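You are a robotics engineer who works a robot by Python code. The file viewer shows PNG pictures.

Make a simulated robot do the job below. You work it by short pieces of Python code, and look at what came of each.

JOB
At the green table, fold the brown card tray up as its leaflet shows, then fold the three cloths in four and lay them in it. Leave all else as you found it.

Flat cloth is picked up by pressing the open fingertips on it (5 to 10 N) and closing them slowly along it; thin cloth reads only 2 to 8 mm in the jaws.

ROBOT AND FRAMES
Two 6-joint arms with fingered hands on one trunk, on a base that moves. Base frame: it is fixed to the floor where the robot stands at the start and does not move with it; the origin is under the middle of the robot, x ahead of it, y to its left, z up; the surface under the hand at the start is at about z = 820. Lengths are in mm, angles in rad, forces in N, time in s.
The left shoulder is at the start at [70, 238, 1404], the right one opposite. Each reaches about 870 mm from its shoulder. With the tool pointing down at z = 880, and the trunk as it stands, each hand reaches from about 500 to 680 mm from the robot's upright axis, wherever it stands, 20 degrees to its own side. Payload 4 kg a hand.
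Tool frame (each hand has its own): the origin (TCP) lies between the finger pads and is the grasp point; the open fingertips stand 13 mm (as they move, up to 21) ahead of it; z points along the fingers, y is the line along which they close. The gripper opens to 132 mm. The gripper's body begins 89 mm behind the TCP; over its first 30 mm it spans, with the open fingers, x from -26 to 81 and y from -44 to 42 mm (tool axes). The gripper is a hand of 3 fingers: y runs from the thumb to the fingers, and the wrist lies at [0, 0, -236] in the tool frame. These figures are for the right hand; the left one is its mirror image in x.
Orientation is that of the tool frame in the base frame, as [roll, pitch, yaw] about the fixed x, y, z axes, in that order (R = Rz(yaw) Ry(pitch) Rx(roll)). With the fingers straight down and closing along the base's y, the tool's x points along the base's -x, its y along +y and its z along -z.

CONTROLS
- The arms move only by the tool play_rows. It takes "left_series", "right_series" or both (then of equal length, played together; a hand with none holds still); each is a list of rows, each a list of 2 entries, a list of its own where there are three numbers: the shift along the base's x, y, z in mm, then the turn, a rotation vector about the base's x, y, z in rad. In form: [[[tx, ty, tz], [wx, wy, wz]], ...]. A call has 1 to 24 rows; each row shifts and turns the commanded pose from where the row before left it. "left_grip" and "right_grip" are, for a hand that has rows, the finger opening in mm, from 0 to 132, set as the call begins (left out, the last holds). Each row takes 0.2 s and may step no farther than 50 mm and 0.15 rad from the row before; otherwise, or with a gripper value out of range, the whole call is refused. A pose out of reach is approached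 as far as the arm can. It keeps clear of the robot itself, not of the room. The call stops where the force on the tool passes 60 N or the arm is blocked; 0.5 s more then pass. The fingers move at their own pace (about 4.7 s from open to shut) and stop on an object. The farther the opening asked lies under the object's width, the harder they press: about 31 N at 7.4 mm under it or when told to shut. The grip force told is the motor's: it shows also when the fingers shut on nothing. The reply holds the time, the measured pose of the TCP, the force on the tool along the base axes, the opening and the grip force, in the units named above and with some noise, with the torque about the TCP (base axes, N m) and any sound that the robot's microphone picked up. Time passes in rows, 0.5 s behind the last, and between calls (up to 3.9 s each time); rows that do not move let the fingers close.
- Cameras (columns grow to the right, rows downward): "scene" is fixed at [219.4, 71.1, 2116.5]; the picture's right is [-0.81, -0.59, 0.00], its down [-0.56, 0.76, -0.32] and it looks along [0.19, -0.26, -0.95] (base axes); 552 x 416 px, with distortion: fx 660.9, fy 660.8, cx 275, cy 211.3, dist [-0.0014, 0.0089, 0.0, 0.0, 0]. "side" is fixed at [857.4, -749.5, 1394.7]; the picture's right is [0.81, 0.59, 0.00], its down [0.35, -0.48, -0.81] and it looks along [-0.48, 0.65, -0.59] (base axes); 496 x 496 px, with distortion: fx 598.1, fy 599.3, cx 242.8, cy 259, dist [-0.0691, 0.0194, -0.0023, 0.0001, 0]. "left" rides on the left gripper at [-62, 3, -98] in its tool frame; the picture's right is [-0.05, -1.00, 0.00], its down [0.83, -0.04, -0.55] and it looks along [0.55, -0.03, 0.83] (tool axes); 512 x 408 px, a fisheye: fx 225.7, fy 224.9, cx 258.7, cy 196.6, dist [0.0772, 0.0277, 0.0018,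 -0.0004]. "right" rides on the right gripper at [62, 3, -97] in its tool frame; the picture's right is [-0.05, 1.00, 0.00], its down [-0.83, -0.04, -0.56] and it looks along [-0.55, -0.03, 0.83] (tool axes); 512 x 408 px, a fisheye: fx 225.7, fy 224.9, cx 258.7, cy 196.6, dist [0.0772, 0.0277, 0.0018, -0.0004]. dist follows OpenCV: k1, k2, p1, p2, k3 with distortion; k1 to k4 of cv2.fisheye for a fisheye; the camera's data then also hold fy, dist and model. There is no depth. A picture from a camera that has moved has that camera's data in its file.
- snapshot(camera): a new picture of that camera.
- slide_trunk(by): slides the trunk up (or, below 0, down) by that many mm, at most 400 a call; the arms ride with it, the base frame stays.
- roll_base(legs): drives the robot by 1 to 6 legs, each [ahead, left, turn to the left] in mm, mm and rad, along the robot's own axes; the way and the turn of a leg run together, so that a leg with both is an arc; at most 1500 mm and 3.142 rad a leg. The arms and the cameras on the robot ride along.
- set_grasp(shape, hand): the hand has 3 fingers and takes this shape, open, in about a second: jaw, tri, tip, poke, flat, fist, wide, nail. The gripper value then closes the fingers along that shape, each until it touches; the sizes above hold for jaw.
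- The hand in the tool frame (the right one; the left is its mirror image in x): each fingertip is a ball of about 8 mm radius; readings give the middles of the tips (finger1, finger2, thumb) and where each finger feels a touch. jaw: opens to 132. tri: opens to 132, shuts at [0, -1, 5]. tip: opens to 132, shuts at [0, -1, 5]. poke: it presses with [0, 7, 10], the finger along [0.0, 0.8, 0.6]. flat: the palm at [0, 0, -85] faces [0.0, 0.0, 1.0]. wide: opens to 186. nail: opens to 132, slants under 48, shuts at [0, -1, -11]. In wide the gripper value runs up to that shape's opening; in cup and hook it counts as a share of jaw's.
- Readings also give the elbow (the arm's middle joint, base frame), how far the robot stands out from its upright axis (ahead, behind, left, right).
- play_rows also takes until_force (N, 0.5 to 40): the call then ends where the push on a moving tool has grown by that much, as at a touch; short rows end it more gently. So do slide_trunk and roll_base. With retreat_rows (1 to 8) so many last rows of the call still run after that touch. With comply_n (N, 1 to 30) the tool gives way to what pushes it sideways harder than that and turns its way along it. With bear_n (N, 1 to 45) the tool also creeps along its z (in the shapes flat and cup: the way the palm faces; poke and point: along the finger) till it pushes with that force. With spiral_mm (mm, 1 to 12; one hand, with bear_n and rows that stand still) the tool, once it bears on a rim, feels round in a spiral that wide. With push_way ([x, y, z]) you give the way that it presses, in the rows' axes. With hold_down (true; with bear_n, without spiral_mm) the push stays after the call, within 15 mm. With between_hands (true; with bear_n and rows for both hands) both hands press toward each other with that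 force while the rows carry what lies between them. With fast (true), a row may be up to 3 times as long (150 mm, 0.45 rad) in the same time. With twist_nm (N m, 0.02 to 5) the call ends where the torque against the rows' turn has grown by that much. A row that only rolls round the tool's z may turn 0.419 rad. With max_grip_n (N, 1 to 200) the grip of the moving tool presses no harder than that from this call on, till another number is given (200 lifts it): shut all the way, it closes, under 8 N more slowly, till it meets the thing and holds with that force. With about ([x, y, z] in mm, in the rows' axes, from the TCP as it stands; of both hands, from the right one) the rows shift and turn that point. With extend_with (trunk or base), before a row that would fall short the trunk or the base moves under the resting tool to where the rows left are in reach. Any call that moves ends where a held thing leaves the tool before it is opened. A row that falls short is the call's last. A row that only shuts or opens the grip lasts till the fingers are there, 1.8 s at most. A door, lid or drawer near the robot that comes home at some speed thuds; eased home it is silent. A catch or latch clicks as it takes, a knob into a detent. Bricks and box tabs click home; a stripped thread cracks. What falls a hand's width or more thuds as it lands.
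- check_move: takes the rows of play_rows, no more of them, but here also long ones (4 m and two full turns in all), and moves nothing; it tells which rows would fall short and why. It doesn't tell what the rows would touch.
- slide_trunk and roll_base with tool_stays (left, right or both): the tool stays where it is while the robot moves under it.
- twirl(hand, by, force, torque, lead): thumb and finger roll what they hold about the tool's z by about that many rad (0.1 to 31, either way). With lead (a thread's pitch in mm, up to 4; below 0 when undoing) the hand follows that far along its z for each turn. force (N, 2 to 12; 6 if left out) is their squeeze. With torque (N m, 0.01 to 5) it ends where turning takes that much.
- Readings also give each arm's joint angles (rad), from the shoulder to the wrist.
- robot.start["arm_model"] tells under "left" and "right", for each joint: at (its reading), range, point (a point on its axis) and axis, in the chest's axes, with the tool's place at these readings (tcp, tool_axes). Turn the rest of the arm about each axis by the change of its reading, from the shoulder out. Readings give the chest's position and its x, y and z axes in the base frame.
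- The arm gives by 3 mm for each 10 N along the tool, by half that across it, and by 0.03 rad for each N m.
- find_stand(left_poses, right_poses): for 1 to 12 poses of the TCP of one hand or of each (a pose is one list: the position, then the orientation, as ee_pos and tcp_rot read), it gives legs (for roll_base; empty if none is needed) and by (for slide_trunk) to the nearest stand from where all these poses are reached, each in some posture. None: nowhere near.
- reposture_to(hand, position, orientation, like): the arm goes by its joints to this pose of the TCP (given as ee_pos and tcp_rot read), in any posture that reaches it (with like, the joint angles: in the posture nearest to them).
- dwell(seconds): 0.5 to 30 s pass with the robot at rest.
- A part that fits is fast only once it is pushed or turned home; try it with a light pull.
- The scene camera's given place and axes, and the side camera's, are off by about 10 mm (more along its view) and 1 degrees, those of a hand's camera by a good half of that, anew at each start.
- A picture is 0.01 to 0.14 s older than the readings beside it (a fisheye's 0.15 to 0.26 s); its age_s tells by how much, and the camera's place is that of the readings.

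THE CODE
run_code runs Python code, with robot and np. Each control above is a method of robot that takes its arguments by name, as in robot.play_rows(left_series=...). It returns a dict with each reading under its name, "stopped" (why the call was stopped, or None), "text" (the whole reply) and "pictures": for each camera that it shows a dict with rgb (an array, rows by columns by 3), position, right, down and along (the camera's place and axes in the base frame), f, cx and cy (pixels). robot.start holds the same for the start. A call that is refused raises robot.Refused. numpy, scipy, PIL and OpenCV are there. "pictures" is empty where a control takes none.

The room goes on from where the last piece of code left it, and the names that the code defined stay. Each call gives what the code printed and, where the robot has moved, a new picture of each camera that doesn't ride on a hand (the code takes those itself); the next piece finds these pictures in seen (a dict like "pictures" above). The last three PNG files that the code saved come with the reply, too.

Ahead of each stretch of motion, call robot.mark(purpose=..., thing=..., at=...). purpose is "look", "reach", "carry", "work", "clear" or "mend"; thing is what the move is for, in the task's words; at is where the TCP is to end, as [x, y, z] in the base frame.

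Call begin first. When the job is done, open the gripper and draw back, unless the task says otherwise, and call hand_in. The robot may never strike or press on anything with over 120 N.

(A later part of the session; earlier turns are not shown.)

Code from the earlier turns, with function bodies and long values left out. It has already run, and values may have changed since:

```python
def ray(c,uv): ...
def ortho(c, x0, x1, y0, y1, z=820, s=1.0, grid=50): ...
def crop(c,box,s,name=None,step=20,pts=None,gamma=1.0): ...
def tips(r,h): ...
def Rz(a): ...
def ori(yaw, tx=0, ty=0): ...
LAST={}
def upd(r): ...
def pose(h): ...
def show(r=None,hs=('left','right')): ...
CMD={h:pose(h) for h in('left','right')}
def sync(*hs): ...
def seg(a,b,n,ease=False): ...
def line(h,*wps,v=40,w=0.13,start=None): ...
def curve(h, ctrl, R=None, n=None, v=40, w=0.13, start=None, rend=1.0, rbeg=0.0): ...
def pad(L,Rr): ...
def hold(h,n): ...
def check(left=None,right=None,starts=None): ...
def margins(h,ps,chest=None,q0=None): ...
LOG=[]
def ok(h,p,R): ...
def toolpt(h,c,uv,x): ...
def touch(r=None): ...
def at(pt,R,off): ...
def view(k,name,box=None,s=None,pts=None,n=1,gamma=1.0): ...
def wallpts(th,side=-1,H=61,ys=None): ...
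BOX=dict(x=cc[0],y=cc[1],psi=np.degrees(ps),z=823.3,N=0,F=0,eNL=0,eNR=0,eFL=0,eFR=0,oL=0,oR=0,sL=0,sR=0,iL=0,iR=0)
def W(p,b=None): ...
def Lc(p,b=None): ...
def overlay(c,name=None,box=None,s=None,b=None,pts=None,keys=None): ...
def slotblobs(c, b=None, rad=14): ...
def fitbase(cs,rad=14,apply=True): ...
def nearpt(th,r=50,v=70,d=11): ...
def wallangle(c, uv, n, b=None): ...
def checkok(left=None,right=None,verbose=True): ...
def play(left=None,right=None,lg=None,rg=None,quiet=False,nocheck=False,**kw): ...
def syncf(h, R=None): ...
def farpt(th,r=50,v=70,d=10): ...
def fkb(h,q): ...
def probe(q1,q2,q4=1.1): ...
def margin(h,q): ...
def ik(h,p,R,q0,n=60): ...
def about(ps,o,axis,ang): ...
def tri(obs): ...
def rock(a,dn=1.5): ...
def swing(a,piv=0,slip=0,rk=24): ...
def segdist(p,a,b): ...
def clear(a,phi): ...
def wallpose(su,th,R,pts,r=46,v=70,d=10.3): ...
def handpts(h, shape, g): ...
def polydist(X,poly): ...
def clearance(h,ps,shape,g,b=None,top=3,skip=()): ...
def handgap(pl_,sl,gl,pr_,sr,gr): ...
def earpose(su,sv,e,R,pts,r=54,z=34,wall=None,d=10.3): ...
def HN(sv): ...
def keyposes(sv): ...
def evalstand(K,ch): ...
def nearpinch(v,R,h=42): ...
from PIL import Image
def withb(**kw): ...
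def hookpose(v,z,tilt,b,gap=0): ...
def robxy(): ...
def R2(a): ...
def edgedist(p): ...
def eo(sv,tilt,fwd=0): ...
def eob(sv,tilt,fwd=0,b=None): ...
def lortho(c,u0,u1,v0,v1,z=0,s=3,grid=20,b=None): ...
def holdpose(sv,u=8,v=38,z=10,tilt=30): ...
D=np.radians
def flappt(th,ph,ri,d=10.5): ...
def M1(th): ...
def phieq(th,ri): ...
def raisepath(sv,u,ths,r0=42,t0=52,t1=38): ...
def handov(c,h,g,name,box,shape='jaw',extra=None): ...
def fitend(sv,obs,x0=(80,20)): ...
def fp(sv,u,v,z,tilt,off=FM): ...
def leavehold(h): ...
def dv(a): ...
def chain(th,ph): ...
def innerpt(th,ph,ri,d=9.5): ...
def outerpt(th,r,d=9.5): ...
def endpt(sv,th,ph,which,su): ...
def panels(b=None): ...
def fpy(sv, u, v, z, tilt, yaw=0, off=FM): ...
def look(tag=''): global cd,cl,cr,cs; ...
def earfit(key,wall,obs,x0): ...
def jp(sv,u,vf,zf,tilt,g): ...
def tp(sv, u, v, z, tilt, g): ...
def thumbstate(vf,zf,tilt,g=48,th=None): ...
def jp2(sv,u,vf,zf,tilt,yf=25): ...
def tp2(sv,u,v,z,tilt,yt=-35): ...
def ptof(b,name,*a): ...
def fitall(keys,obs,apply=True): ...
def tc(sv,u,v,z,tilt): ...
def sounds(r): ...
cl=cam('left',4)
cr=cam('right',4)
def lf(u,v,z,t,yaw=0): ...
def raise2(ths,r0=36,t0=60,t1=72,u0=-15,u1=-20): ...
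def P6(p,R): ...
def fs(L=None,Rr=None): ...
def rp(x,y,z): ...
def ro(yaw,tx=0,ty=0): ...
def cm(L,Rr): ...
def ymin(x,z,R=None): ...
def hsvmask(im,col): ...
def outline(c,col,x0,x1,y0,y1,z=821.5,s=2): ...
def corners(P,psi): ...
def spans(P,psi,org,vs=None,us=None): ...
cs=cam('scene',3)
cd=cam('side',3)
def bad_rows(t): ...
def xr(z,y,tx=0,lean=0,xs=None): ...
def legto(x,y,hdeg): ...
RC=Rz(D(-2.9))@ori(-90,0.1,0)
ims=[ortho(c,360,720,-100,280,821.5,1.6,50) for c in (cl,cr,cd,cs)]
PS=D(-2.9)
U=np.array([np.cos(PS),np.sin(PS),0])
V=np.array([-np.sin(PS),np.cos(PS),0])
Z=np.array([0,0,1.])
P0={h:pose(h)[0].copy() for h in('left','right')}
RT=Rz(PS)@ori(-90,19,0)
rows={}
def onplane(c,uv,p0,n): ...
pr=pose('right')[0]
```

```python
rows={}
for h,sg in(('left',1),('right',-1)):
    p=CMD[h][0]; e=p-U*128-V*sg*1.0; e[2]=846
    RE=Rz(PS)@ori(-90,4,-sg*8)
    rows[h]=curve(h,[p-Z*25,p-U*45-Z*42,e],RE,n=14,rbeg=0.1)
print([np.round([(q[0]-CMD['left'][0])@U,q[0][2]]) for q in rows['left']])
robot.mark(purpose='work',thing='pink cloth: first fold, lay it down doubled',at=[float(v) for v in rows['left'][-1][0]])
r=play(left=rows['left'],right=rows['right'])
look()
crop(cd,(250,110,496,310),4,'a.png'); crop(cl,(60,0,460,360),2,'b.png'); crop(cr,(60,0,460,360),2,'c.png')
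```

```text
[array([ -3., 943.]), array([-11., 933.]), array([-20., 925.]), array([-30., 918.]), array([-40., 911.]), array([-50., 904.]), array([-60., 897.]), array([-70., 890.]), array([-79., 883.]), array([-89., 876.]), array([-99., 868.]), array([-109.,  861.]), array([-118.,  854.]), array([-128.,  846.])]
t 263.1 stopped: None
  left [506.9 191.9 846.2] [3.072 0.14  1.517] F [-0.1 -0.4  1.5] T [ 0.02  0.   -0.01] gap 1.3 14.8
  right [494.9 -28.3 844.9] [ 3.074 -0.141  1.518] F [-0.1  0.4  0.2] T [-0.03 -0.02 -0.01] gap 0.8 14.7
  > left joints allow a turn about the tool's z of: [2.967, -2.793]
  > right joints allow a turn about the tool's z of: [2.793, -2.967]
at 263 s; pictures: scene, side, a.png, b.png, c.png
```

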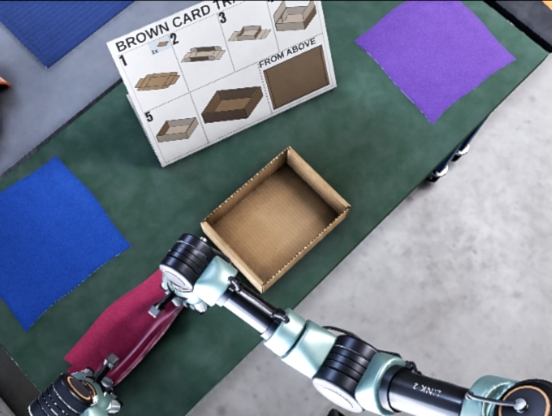

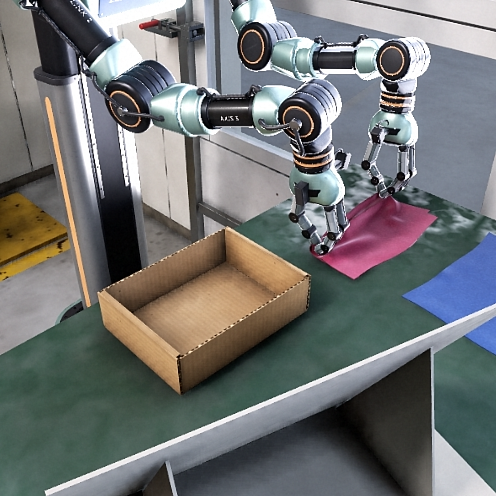

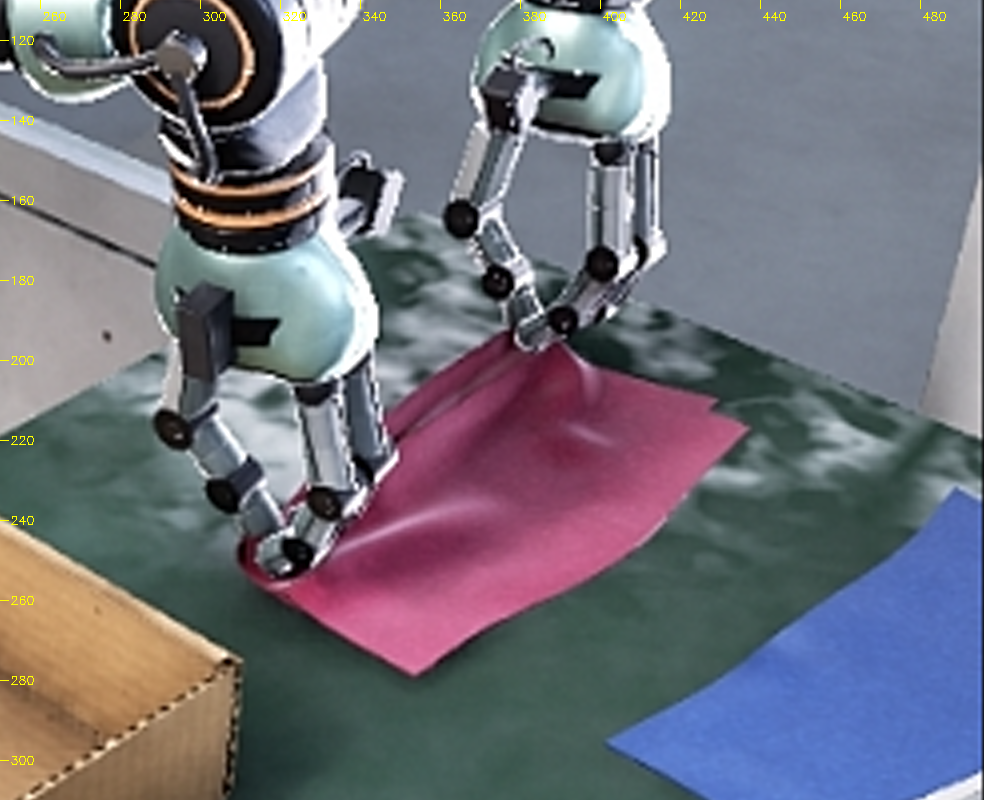

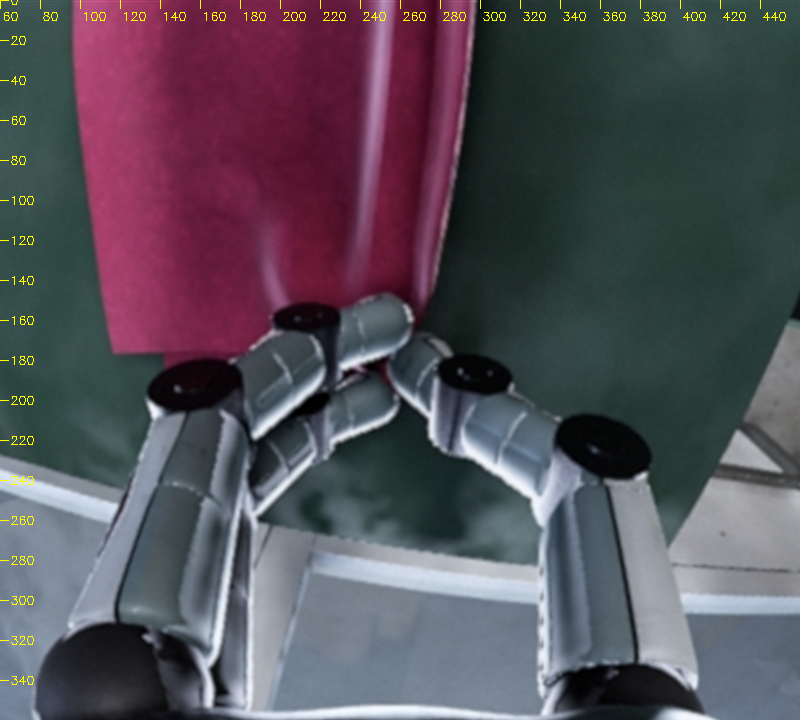

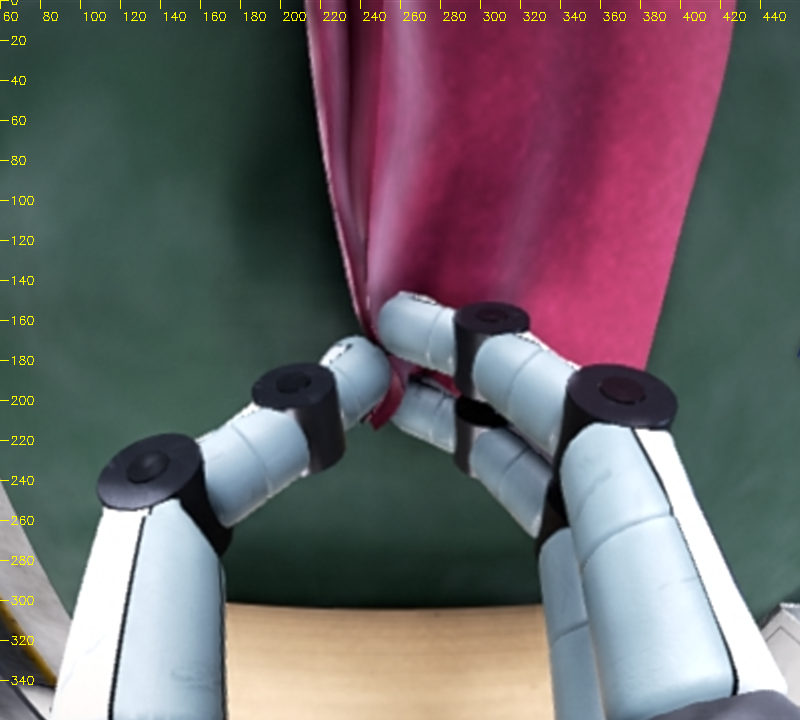

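```python
rows={}
for h,sg in(('left',1),('right',-1)):
    a=CMD[h]; rows[h]=seg(a,(a[0]-U*16+Z*2,a[1]),5)
a=rows['right'][-1]; xy,hd=robxy()
pr=rp(612,-150,900); 
rows['right']+=curve('right',[a[0]+Z*45-U*8,pr],Rz(hd)@ori(-90-60,0,0),start=a,n=9,rbeg=0.2,w=0.15)
a=rows['left'][-1]
rows['left']+=curve('left',[a[0]+Z*45-U*8,rp(590,190,925)],Rz(hd)@ori(-90,0,0),start=a,n=9,rbeg=0.2)
print([clearance('right',q,'jaw',40,BOX,1,('base',))[0] for q in rows['right']])
print(checkok(rows['left'],rows['right']))
```

```text
[(11.5, 'table', 'thd0'), (11.9, 'table', 'thd0'), (12.3, 'table', 'thd0'), (12.7, 'table', 'thd0'), (13.1, 'table', 'thd0'), (20.8, 'table', 'thd0'), (28.5, 'table', 'thd0'), (36.6, 'table', 'thd0'), (44.3, 'table', 'thd0'), (51.3, 'table', 'thd0'), (57.1, 'table', 'f2d0'), (53.9, 'oL', 'f2m0'), (47.3, 'oL', 'f2m0'), (41.4, 'oL', 'f2m0')]
left hand would fall short: row 13, 14 (row 13: joint 5 at its end (1 is at the shoulder); short by 13.0 mm and 0.017 rad; the last pose is in reach with the trunk moved by 50.0 mm; with extend_with the robot looks for a place from which the rows are in reach)
left fingertips at the last pose, as now bent (base frame): [[485.0, 270.0, 920.0], [488.0, 294.0, 921.0], [475.0, 282.0, 921.0]]
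right fingertips at the last pose, as now bent (base frame): [[501.0, -58.0, 894.0], [480.0, -69.0, 894.0], [483.0, -51.0, 896.0]]
False
at 263 s; pictures: scene, side
```

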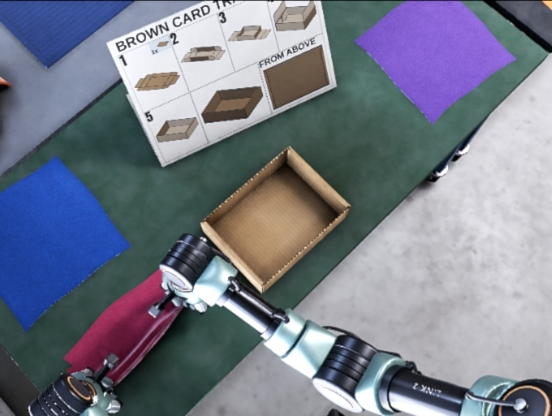

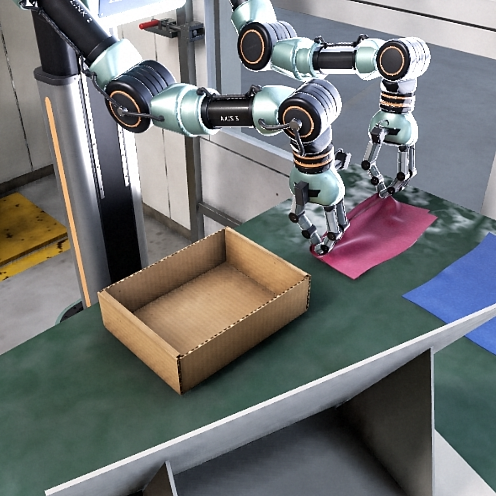

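```python
rows={}
for h,sg in(('left',1),('right',-1)):
    a=CMD[h]; rows[h]=seg(a,(a[0]-U*16+Z*2,a[1]),5)
a=rows['right'][-1]; xy,hd=robxy()
pr=rp(618,-150,895)
rows['right']+=curve('right',[a[0]+Z*45,pr],Rz(hd)@ori(-13,0,0),start=a,n=11,rbeg=0.15,w=0.15)
a=rows['left'][-1]
rows['left']+=curve('left',[a[0]+Z*45,rp(640,125,900)],Rz(hd)@ori(-90,0,0),start=a,n=8,rbeg=0.2)
print([clearance('right',q,'jaw',40,BOX,1,('base',))[0] for q in rows['right']][-4:])
robot.mark(purpose='clear',thing='pink cloth: let the first fold go',at=[float(v) for v in pr])
r=play(left=rows['left'],right=rows['right'],lg=40,rg=40)
look()
crop(cd,(250,130,496,330),4,'a.png')
ims=[ortho(c,420,680,-100,280,823,1.6,50) for c in (cl,cr,cd,cs)]
Image.fromarray(np.vstack([np.hstack(ims[:2]),np.hstack(ims[2:])])).save('b.png')
crop(cl,(0,0,512,408),2,'c.png')
```

```text
[(53.5, 'oL', 'thm0'), (48.0, 'oL', 'thm0'), (43.0, 'oL', 'thm0'), (38.7, 'oL', 'thm0')]
t 266.8 stopped: None
  left [528.9 214.4 899.4] [-3.136  0.003  1.529] F [ 0.  -0.3  0.4] T [ 0.04  0.   -0.01] gap 40.2 0.1
  right [494.3 -61.4 894.2] [-3.14  -0.003  2.871] F [-0.1  0.3  0.2] T [-0.05 -0.02  0.  ] gap 40.5 0.0
  > left joints allow a turn about the tool's z of: [3.142, -2.793]
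  > right joints allow a turn about the tool's z of: [4.189, -1.745]
at 267 s; pictures: scene, side, a.png, b.png, c.png
```

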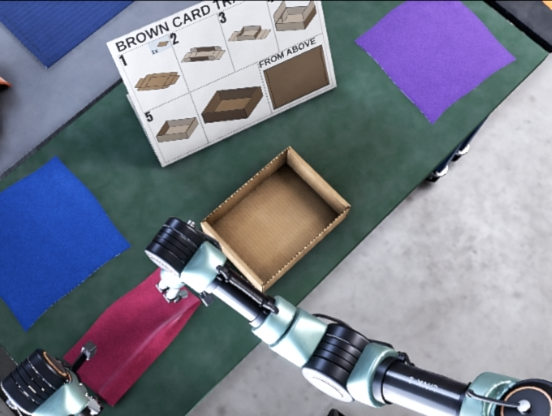

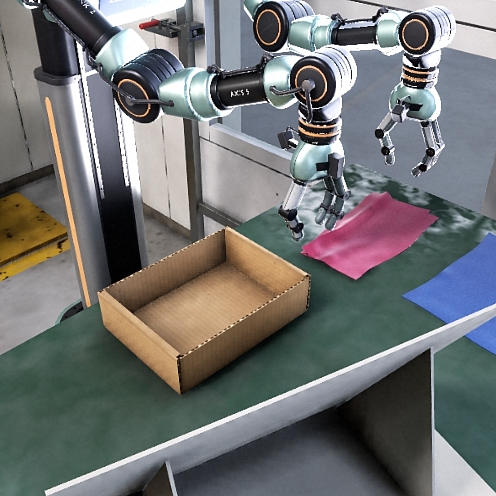

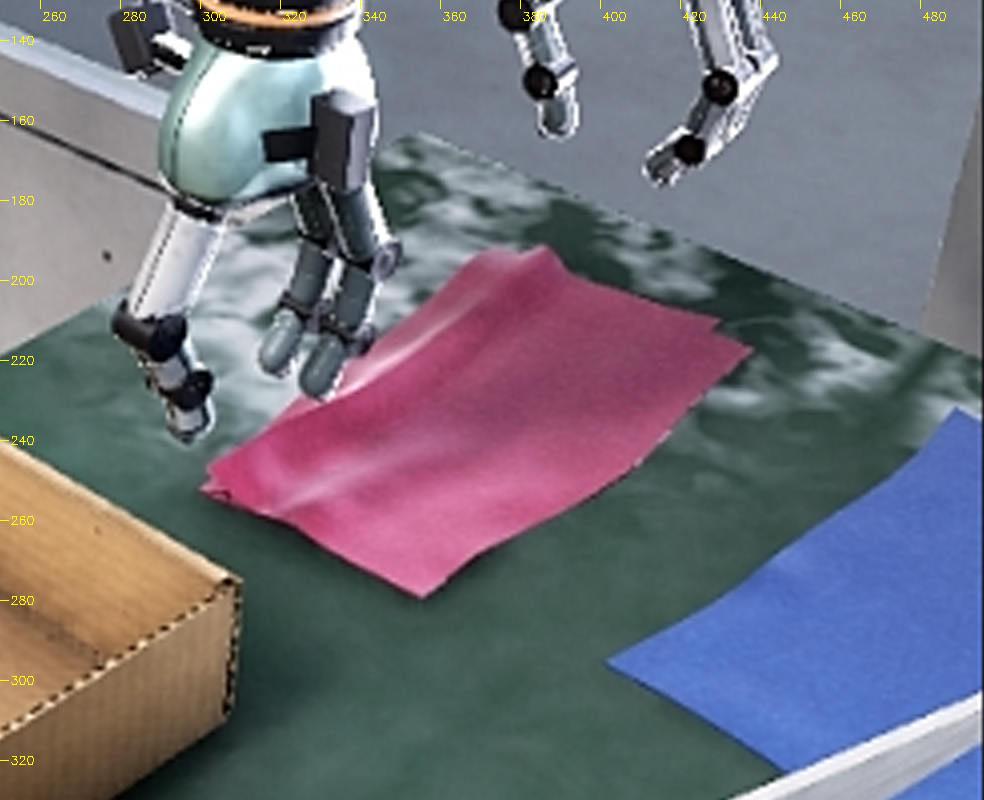

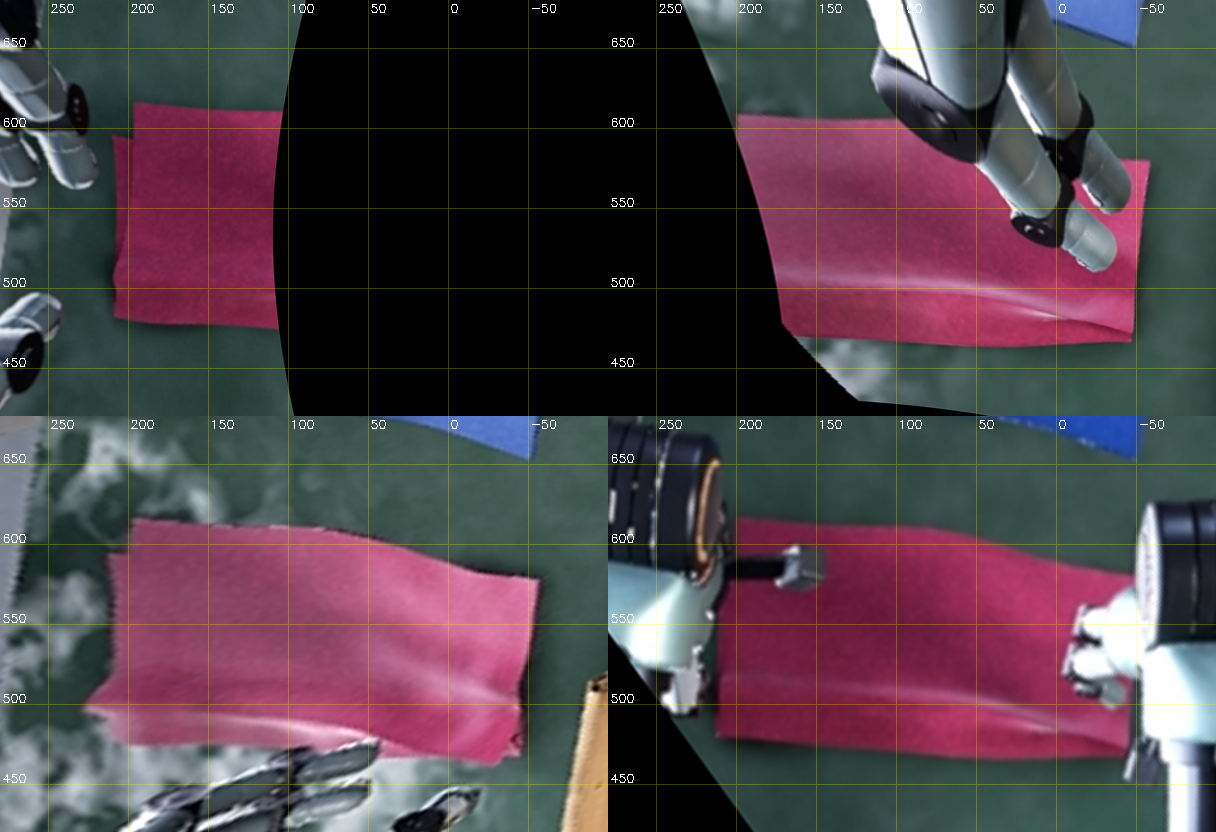

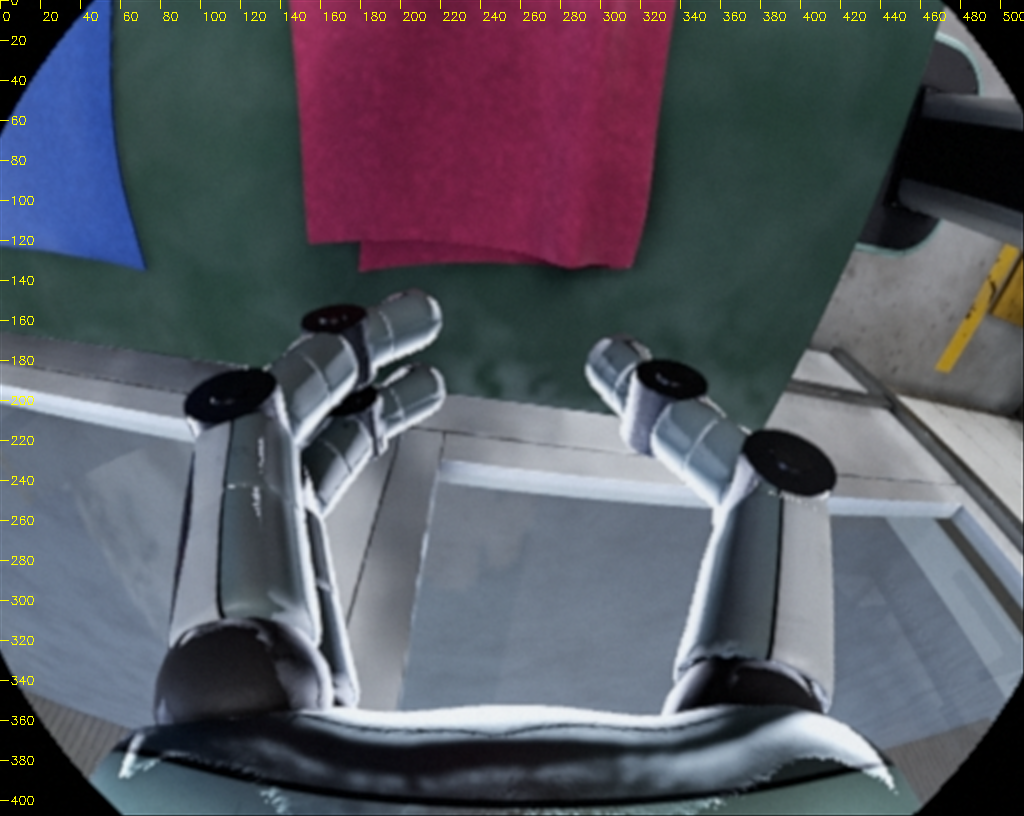

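```python
def standfor(h,target,hdeg):
    xy,hd=robxy(); rel=R2(-hd)@(pose(h)[0][:2]-xy)
    a=np.asarray(target[:2],float)-R2(D(hdeg))@rel
    return legto(a[0],a[1],hdeg),a
leg,a=standfor('right',[534,84],8.5); print(leg,a)
robot.mark(purpose='reach',thing='pink cloth, middle of the doubled strip',at=[534,84,837])
r=upd(robot.roll_base(legs=[leg])); LOG.append(r['text']); show(r); print(robxy(),np.degrees(robxy()[1])); sync()
look()
ims=[ortho(c,420,680,-100,280,823,2.5,50) for c in (cr,cs)]
Image.fromarray(np.vstack(ims)).save('a.png')
crop(cr,(0,0,512,408),2,'b.png')
```

```text
[18.216305747738947, 24.680733965137232, 0.19235298641951803] [-98.522 142.358]
t 268.5 stopped: None
  left [514.8 361.2 899.5] [3.142 0.002 1.723] F [ 0.3 -0.3  1. ] T [ 0.05  0.06 -0.01] gap 40.2 0.1
  right [533.7  84.4 893.8] [-3.14   0.002  3.06 ] F [-0.1  0.   0. ] T [-0.01  0.    0.  ] gap 40.5 0.1
(array([-100.7,  142.5]), 0.139) 7.964113352318444
at 269 s; pictures: scene, side, a.png, b.png
```

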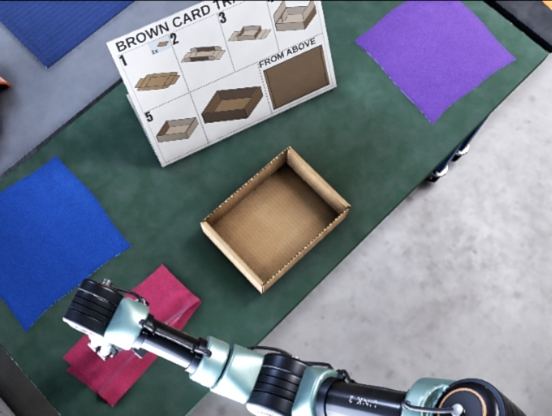

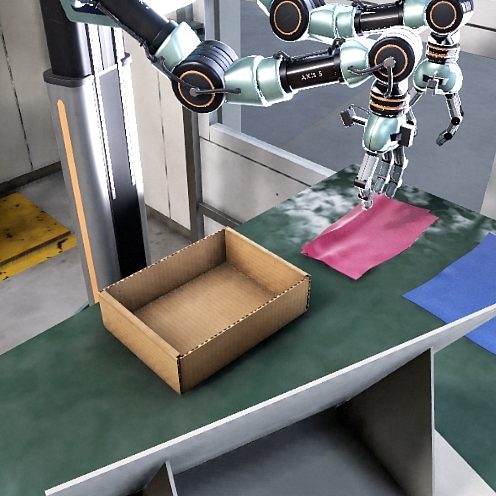

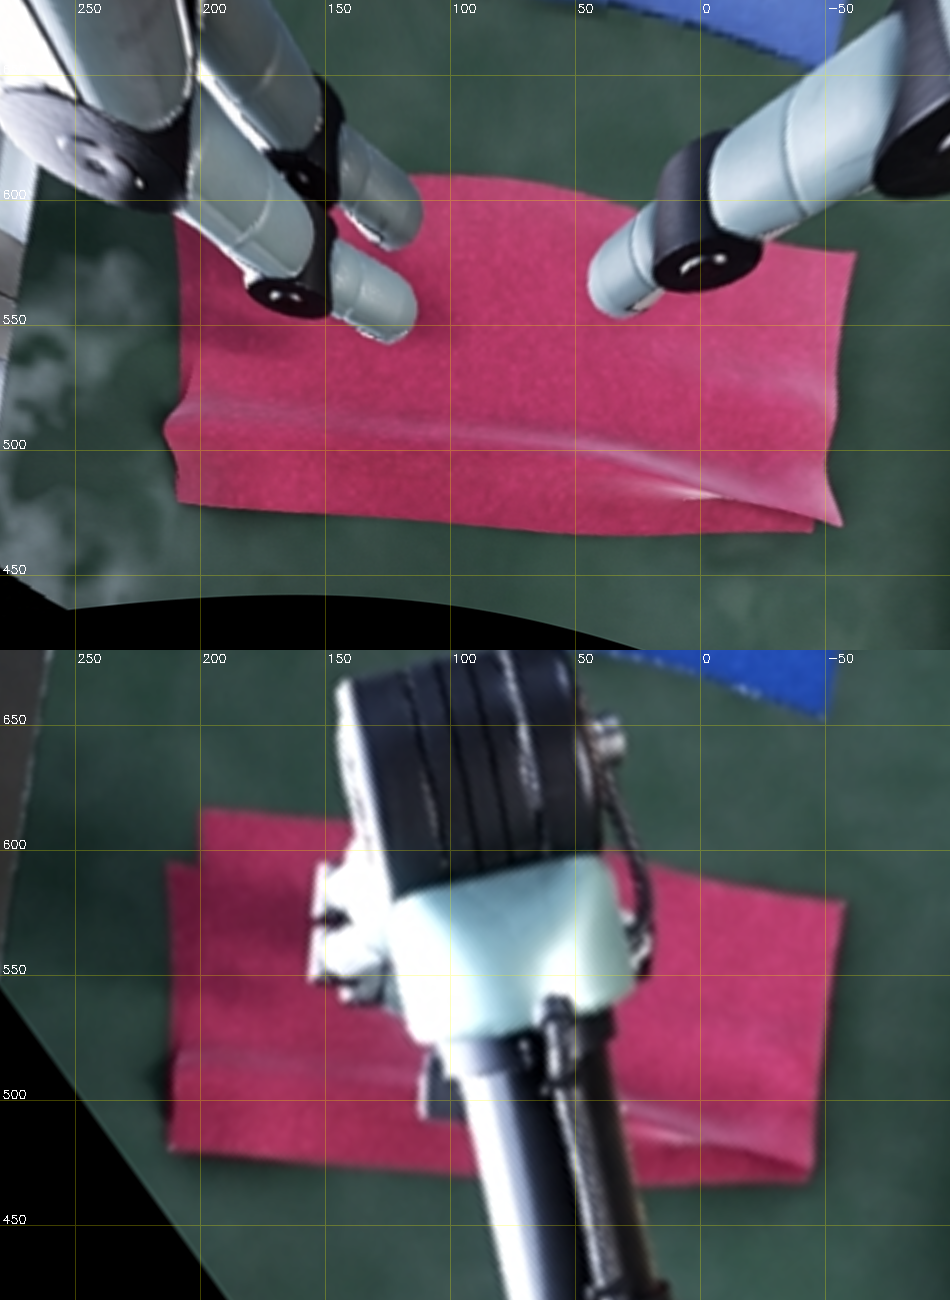

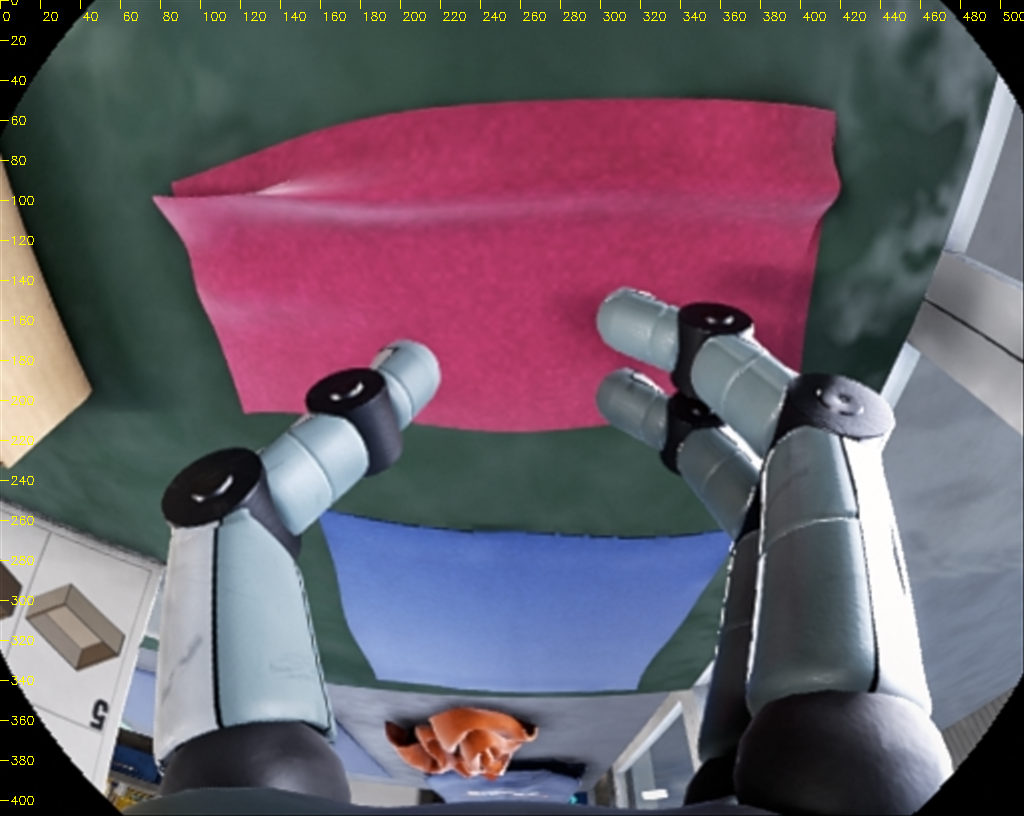

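```python
RC=Rz(D(-4.5))@ori(0,0,0.3)
p=np.array([536,84,838.5])
Rr=line('right',(p+Z*12,RC),v=25)+[(p+Z*4,RC),(p,RC)]
r=play(right=Rr,rg=44)
r=play(right=hold('right',3),bear_n=8)
print(tips(LAST,'right'))
```

```text
t 269.6 stopped: None
  right [536.5  83.8 838.5] [-3.14  0.    3.06] F [-0.1  0.   0.1] T [-0.01 -0.01  0.  ] gap 44.0 0.0
  > right joints allow a turn about the tool's z of: [4.189, -1.745]
t 270.7 stopped: None
  right [536.7  84.3 835. ] [3.131 0.    3.06 ] F [-1.  -0.4  9.3] T [0.11 0.02 0.03] gap 44.4 0.0
  > right joints allow a turn about the tool's z of: [4.189, -1.745]
[[527.324 114.42  829.91 ]
 [551.667 112.732 829.713]
 [534.476  53.422 830.772]]
at 271 s; pictures: scene, side
```

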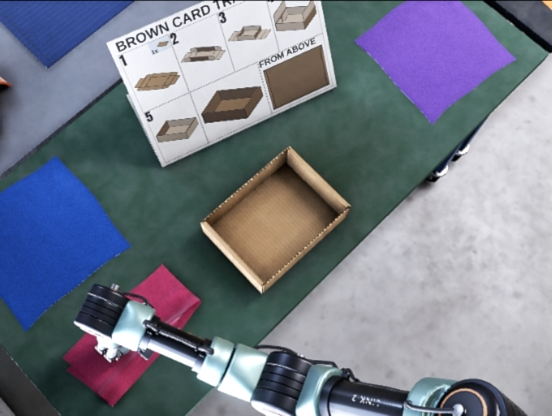

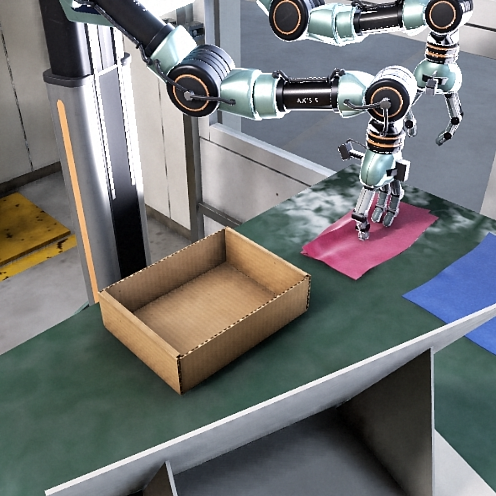

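```python
robot.mark(purpose='work',thing='pink cloth: pinch up the middle for the second fold',at=[536,84,835])
r=play(right=hold('right',9),rg=0,bear_n=8,max_grip_n=15)
print(LAST['right_fingertips'])
look()
crop(cd,(270,150,470,310),5,'a.png'); crop(cr,(60,0,460,300),2.5,'b.png')
ims=[ortho(c,420,680,-100,280,823,2.5,50) for c in (cr,cs)]
Image.fromarray(np.vstack(ims)).save('c.png')
```

```text
t 275.1 stopped: None
  right [537.   85.  835.3] [3.133 0.    3.06 ] F [-0.6  0.7  7.6] T [-0.02  0.    0.  ] gap 2.7 15.0
  > right joints allow a turn about the tool's z of: [4.189, -1.745]
[[12.2, 6.2, 4.5], [-11.2, 5.8, 4.1], [0.0, -10.5, 3.9]]
at 275 s; pictures: scene, side, a.png, b.png, c.png
```

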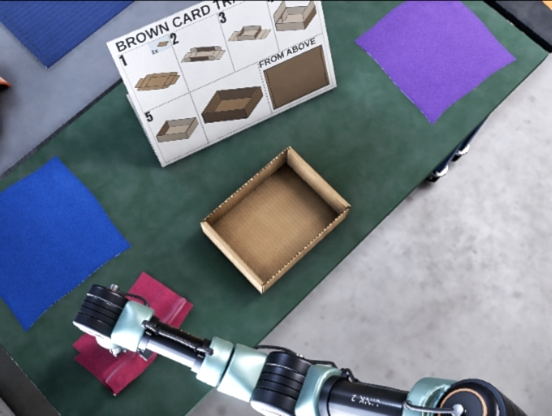

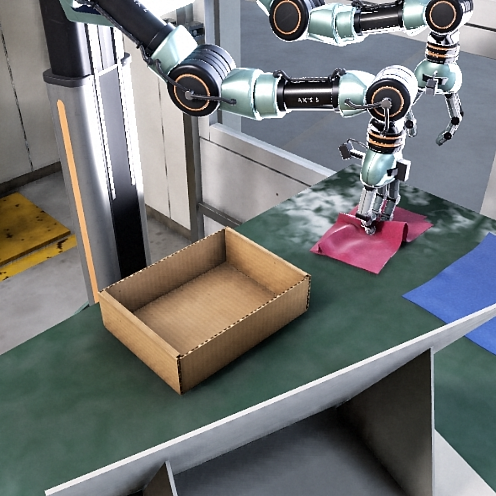

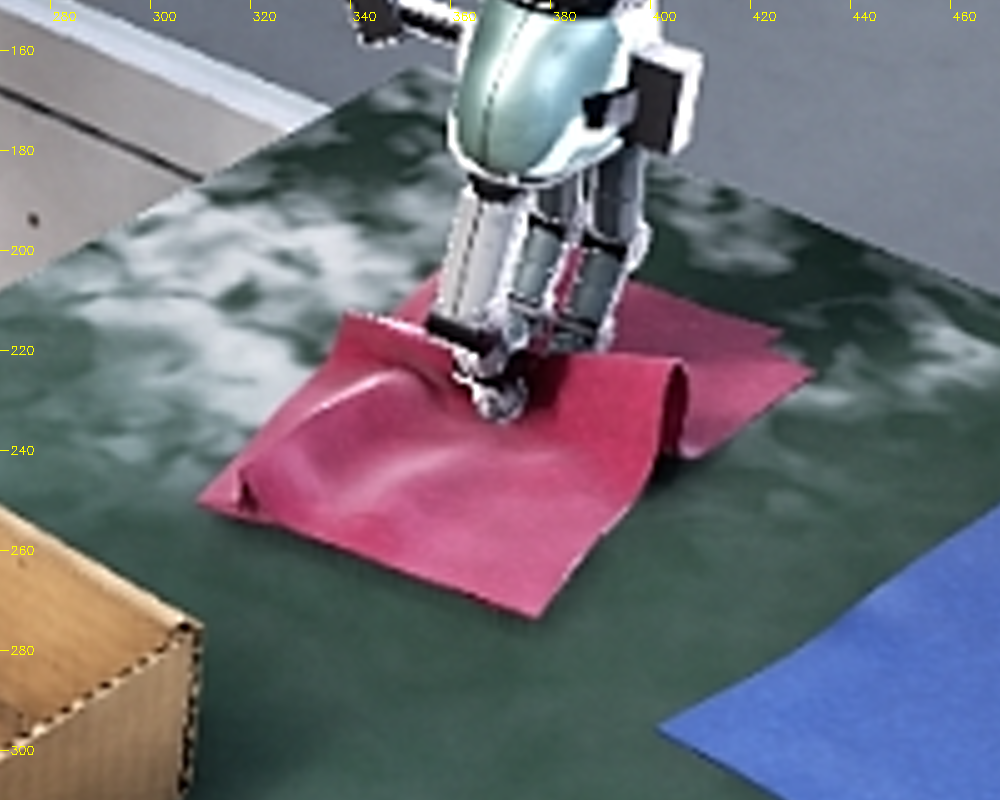

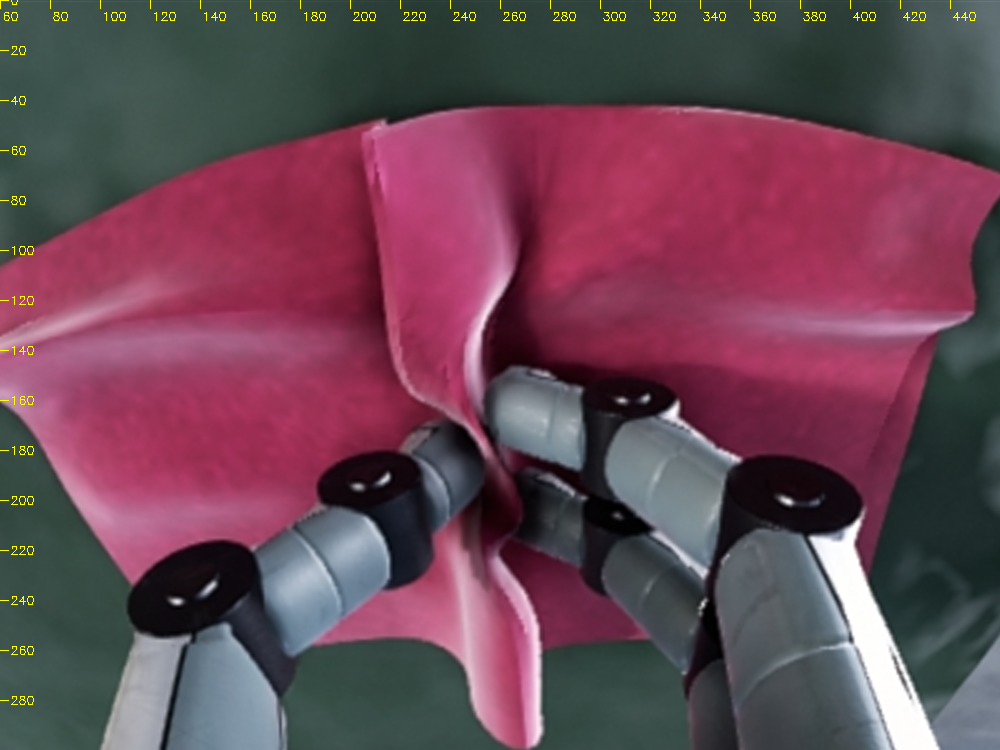

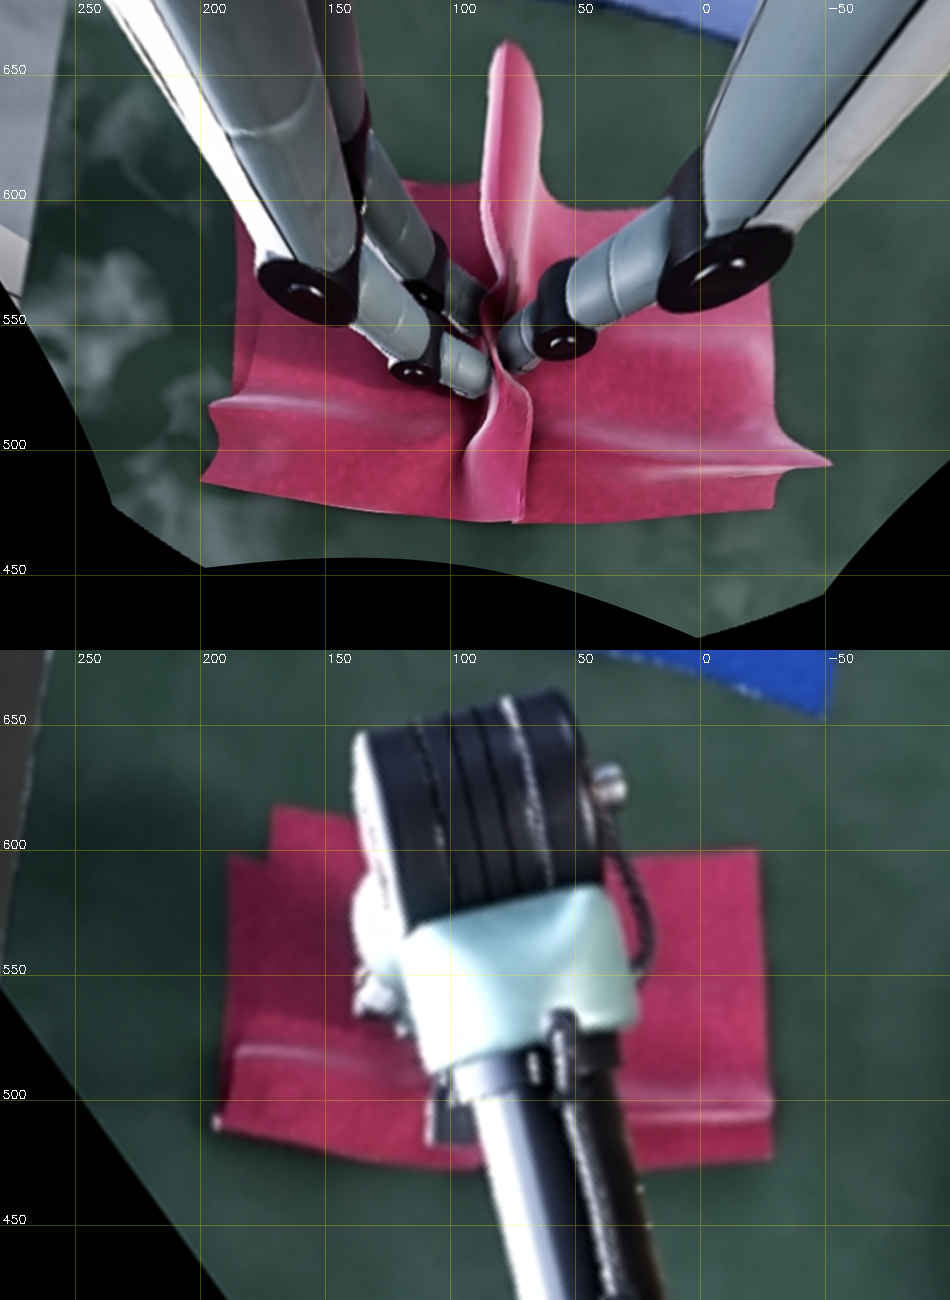

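```python
robot.mark(purpose='work',thing='pink cloth: second fold, lift the middle',at=[537,85,985])
r=upd(robot.slide_trunk(by=150)); LOG.append(r['text']); show(r); print(LAST['chest position'],LAST['right_fingertips']); sync()
look()
crop(cd,(300,70,470,260),5,'a.png'); crop(cr,(60,0,460,300),2.5,'b.png')
```

```text
t 277.5 stopped: None
  left [ 515.6  361.5 1048.6] [-3.142  0.002  1.721] F [ 0.1 -0.1  0.4] T [ 0.02  0.01 -0.01] gap 40.2 0.0
  right [536.9  84.2 979.4] [ 3.135 -0.005  3.06 ] F [0.  0.2 0. ] T [-0.05 -0.01  0.  ] gap 2.5 15.1
[-94.0, 142.7, 1416.2] [[12.7, 5.1, 3.7], [-11.2, 5.8, 4.1], [0.0, -10.5, 3.9]]
at 279 s; pictures: scene, side, a.png, b.png
```

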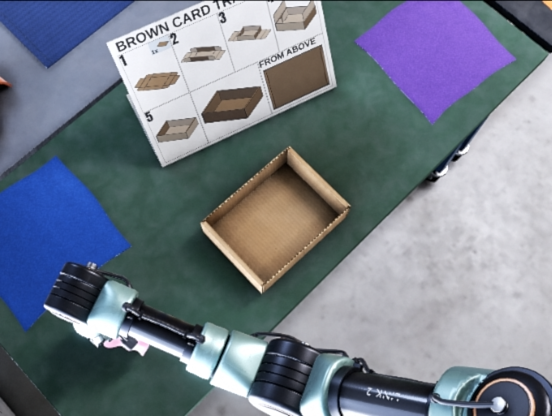

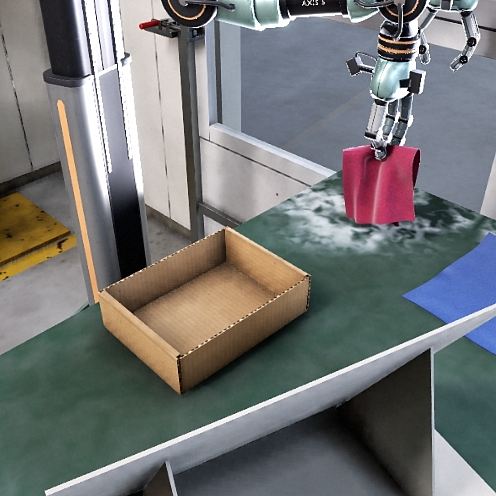

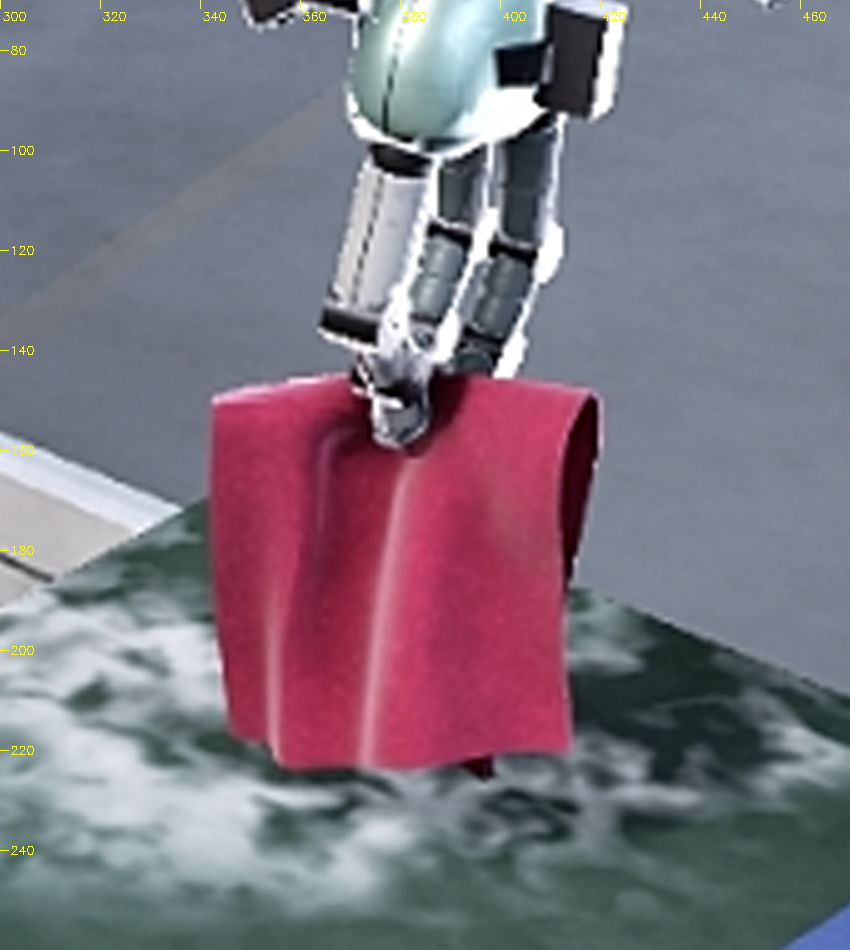

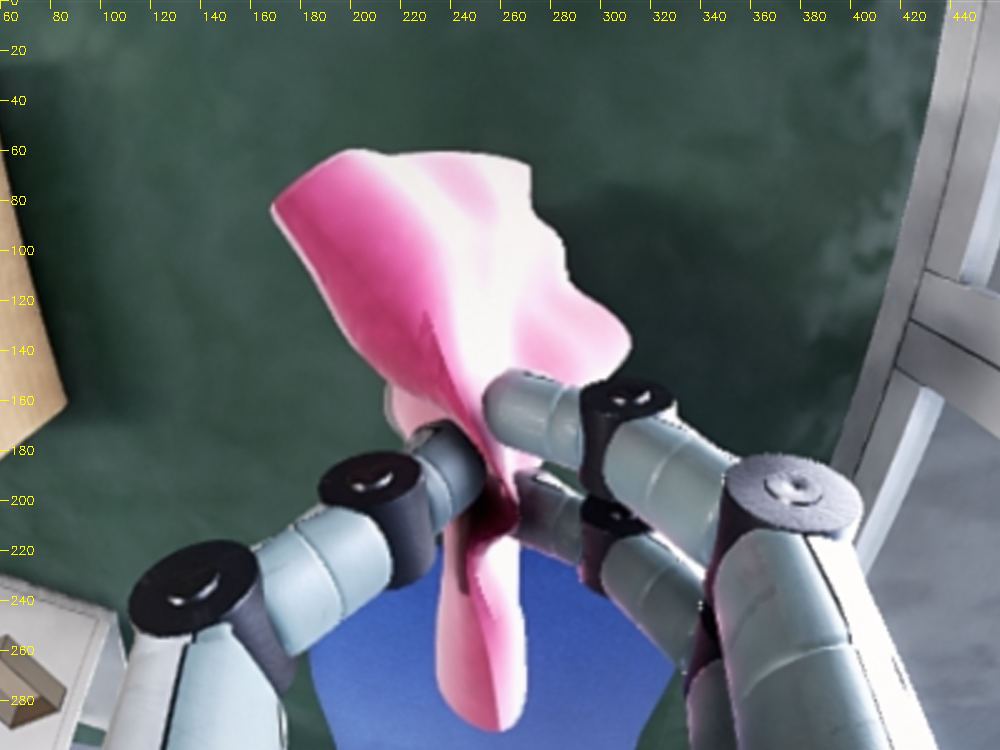

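```python
pr=pose('right')[0]; Vh=pose('right')[1][:,1]
for uv in [(346,217),(357,223),(385,224),(414,220),(397,225),(343,150),(418,149)]:
    print(uv,np.round(onplane(cd,uv,pr-Vh*8,Vh)))
def laypath(h,u,v0,v1,Lh,zf,yaw,start=None,lean=0,zend=24):
    # touch down at v0 (hanging length Lh under the TCP, floor top zf), end at v1
    a=start or CMD[h]; sg=np.sign(v1-v0); R=Rz(D(yaw))@ori(0,0,0); zt=BOX['z']+zf+Lh
    def w(v,z): q=W([u,v,0]); q[2]=z; return q
    top=885+Lh+10
    A=w(v0-sg*55,top); B=w(v0-sg*2,top-8)
    r1=curve(h,[a[0]*0.6+A*0.4+Z*(top-a[0][2])*0.6,A,w(v0-sg*20,top)],R,start=a,v=40,rend=0.8)
    r2=curve(h,[w(v0-sg*3,top),w(v0-sg*3,zt+25),w(v0+sg*2,zt+2)],R,start=r1[-1],v=18)
    RE=Rz(D(yaw))@ori(0,0,-sg*lean)
    r3=curve(h,[w(v0+sg*40,zt-20),w(v1,BOX['z']+zf+zend)],RE,start=r2[-1],v=14)
    return r1,r2,r3
r1,r2,r3=laypath('right',-3,82,-28,115,0,-12,lean=4)
Rr=r1+r2+r3
print(len(r1),len(r2),len(r3))
for q in Rr: print(np.round(Lc(q[0])),clearance('right',q,'jaw',3,BOX,1,('base',))[0])
print(checkok(None,Rr))
```

```text
(346, 217) [486.  81. 835.]
(357, 223) [509.  79. 832.]
(385, 224) [563.  75. 852.]
(414, 220) [612.  71. 881.]
(397, 225) [584.  73. 859.]
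(343, 150) [467.  82. 959.]
(418, 149) [ 597.   71. 1003.]
7 5 11
[ 25. 317. 166.] (156.6, 'table', 'thd0')
[ 19. 281. 174.] (164.0, 'table', 'thd0')
[ 14. 246. 179.] (152.9, 'oL', 'thd0')
[  9. 210. 183.] (132.0, 'oL', 'thd0')
[  4. 174. 185.] (116.9, 'oL', 'thd0')
[ -0. 138. 186.] (109.8, 'oL', 'thd0')
[ -3. 102. 187.] (109.7, 'iL', 'f1d0')
[ -3.  91. 177.] (100.7, 'iL', 'f1d0')
[ -3.  87. 162.] (86.7, 'iL', 'f1d0')
[ -3.  84. 147.] (72.4, 'iL', 'f1d0')
[ -3.  82. 132.] (58.2, 'iL', 'f1d0')
[ -3.  80. 117.] (44.9, 'iL', 'f1d0')
[ -3.  69. 110.] (44.7, 'iL', 'f1d0')
[ -3.  58. 103.] (46.8, 'iL', 'f1d0')
[-3. 48. 95.] (49.5, 'iL', 'f1m0')
[-3. 38. 86.] (51.3, 'iL', 'f1m0')
[-3. 28. 78.] (55.3, 'iL', 'f1m0')
[-3. 19. 69.] (59.1, 'table', 'thd0')
[-3.  9. 60.] (50.2, 'table', 'thd0')
[-3. -0. 51.] (41.2, 'table', 'thd0')
[ -3. -10.  42.] (32.1, 'table', 'thd0')
[ -3. -19.  33.] (22.9, 'table', 'thd0')
[ -3. -28.  24.] (13.6, 'table', 'thd0')
True
at 280 s; pictures: scene, side
```

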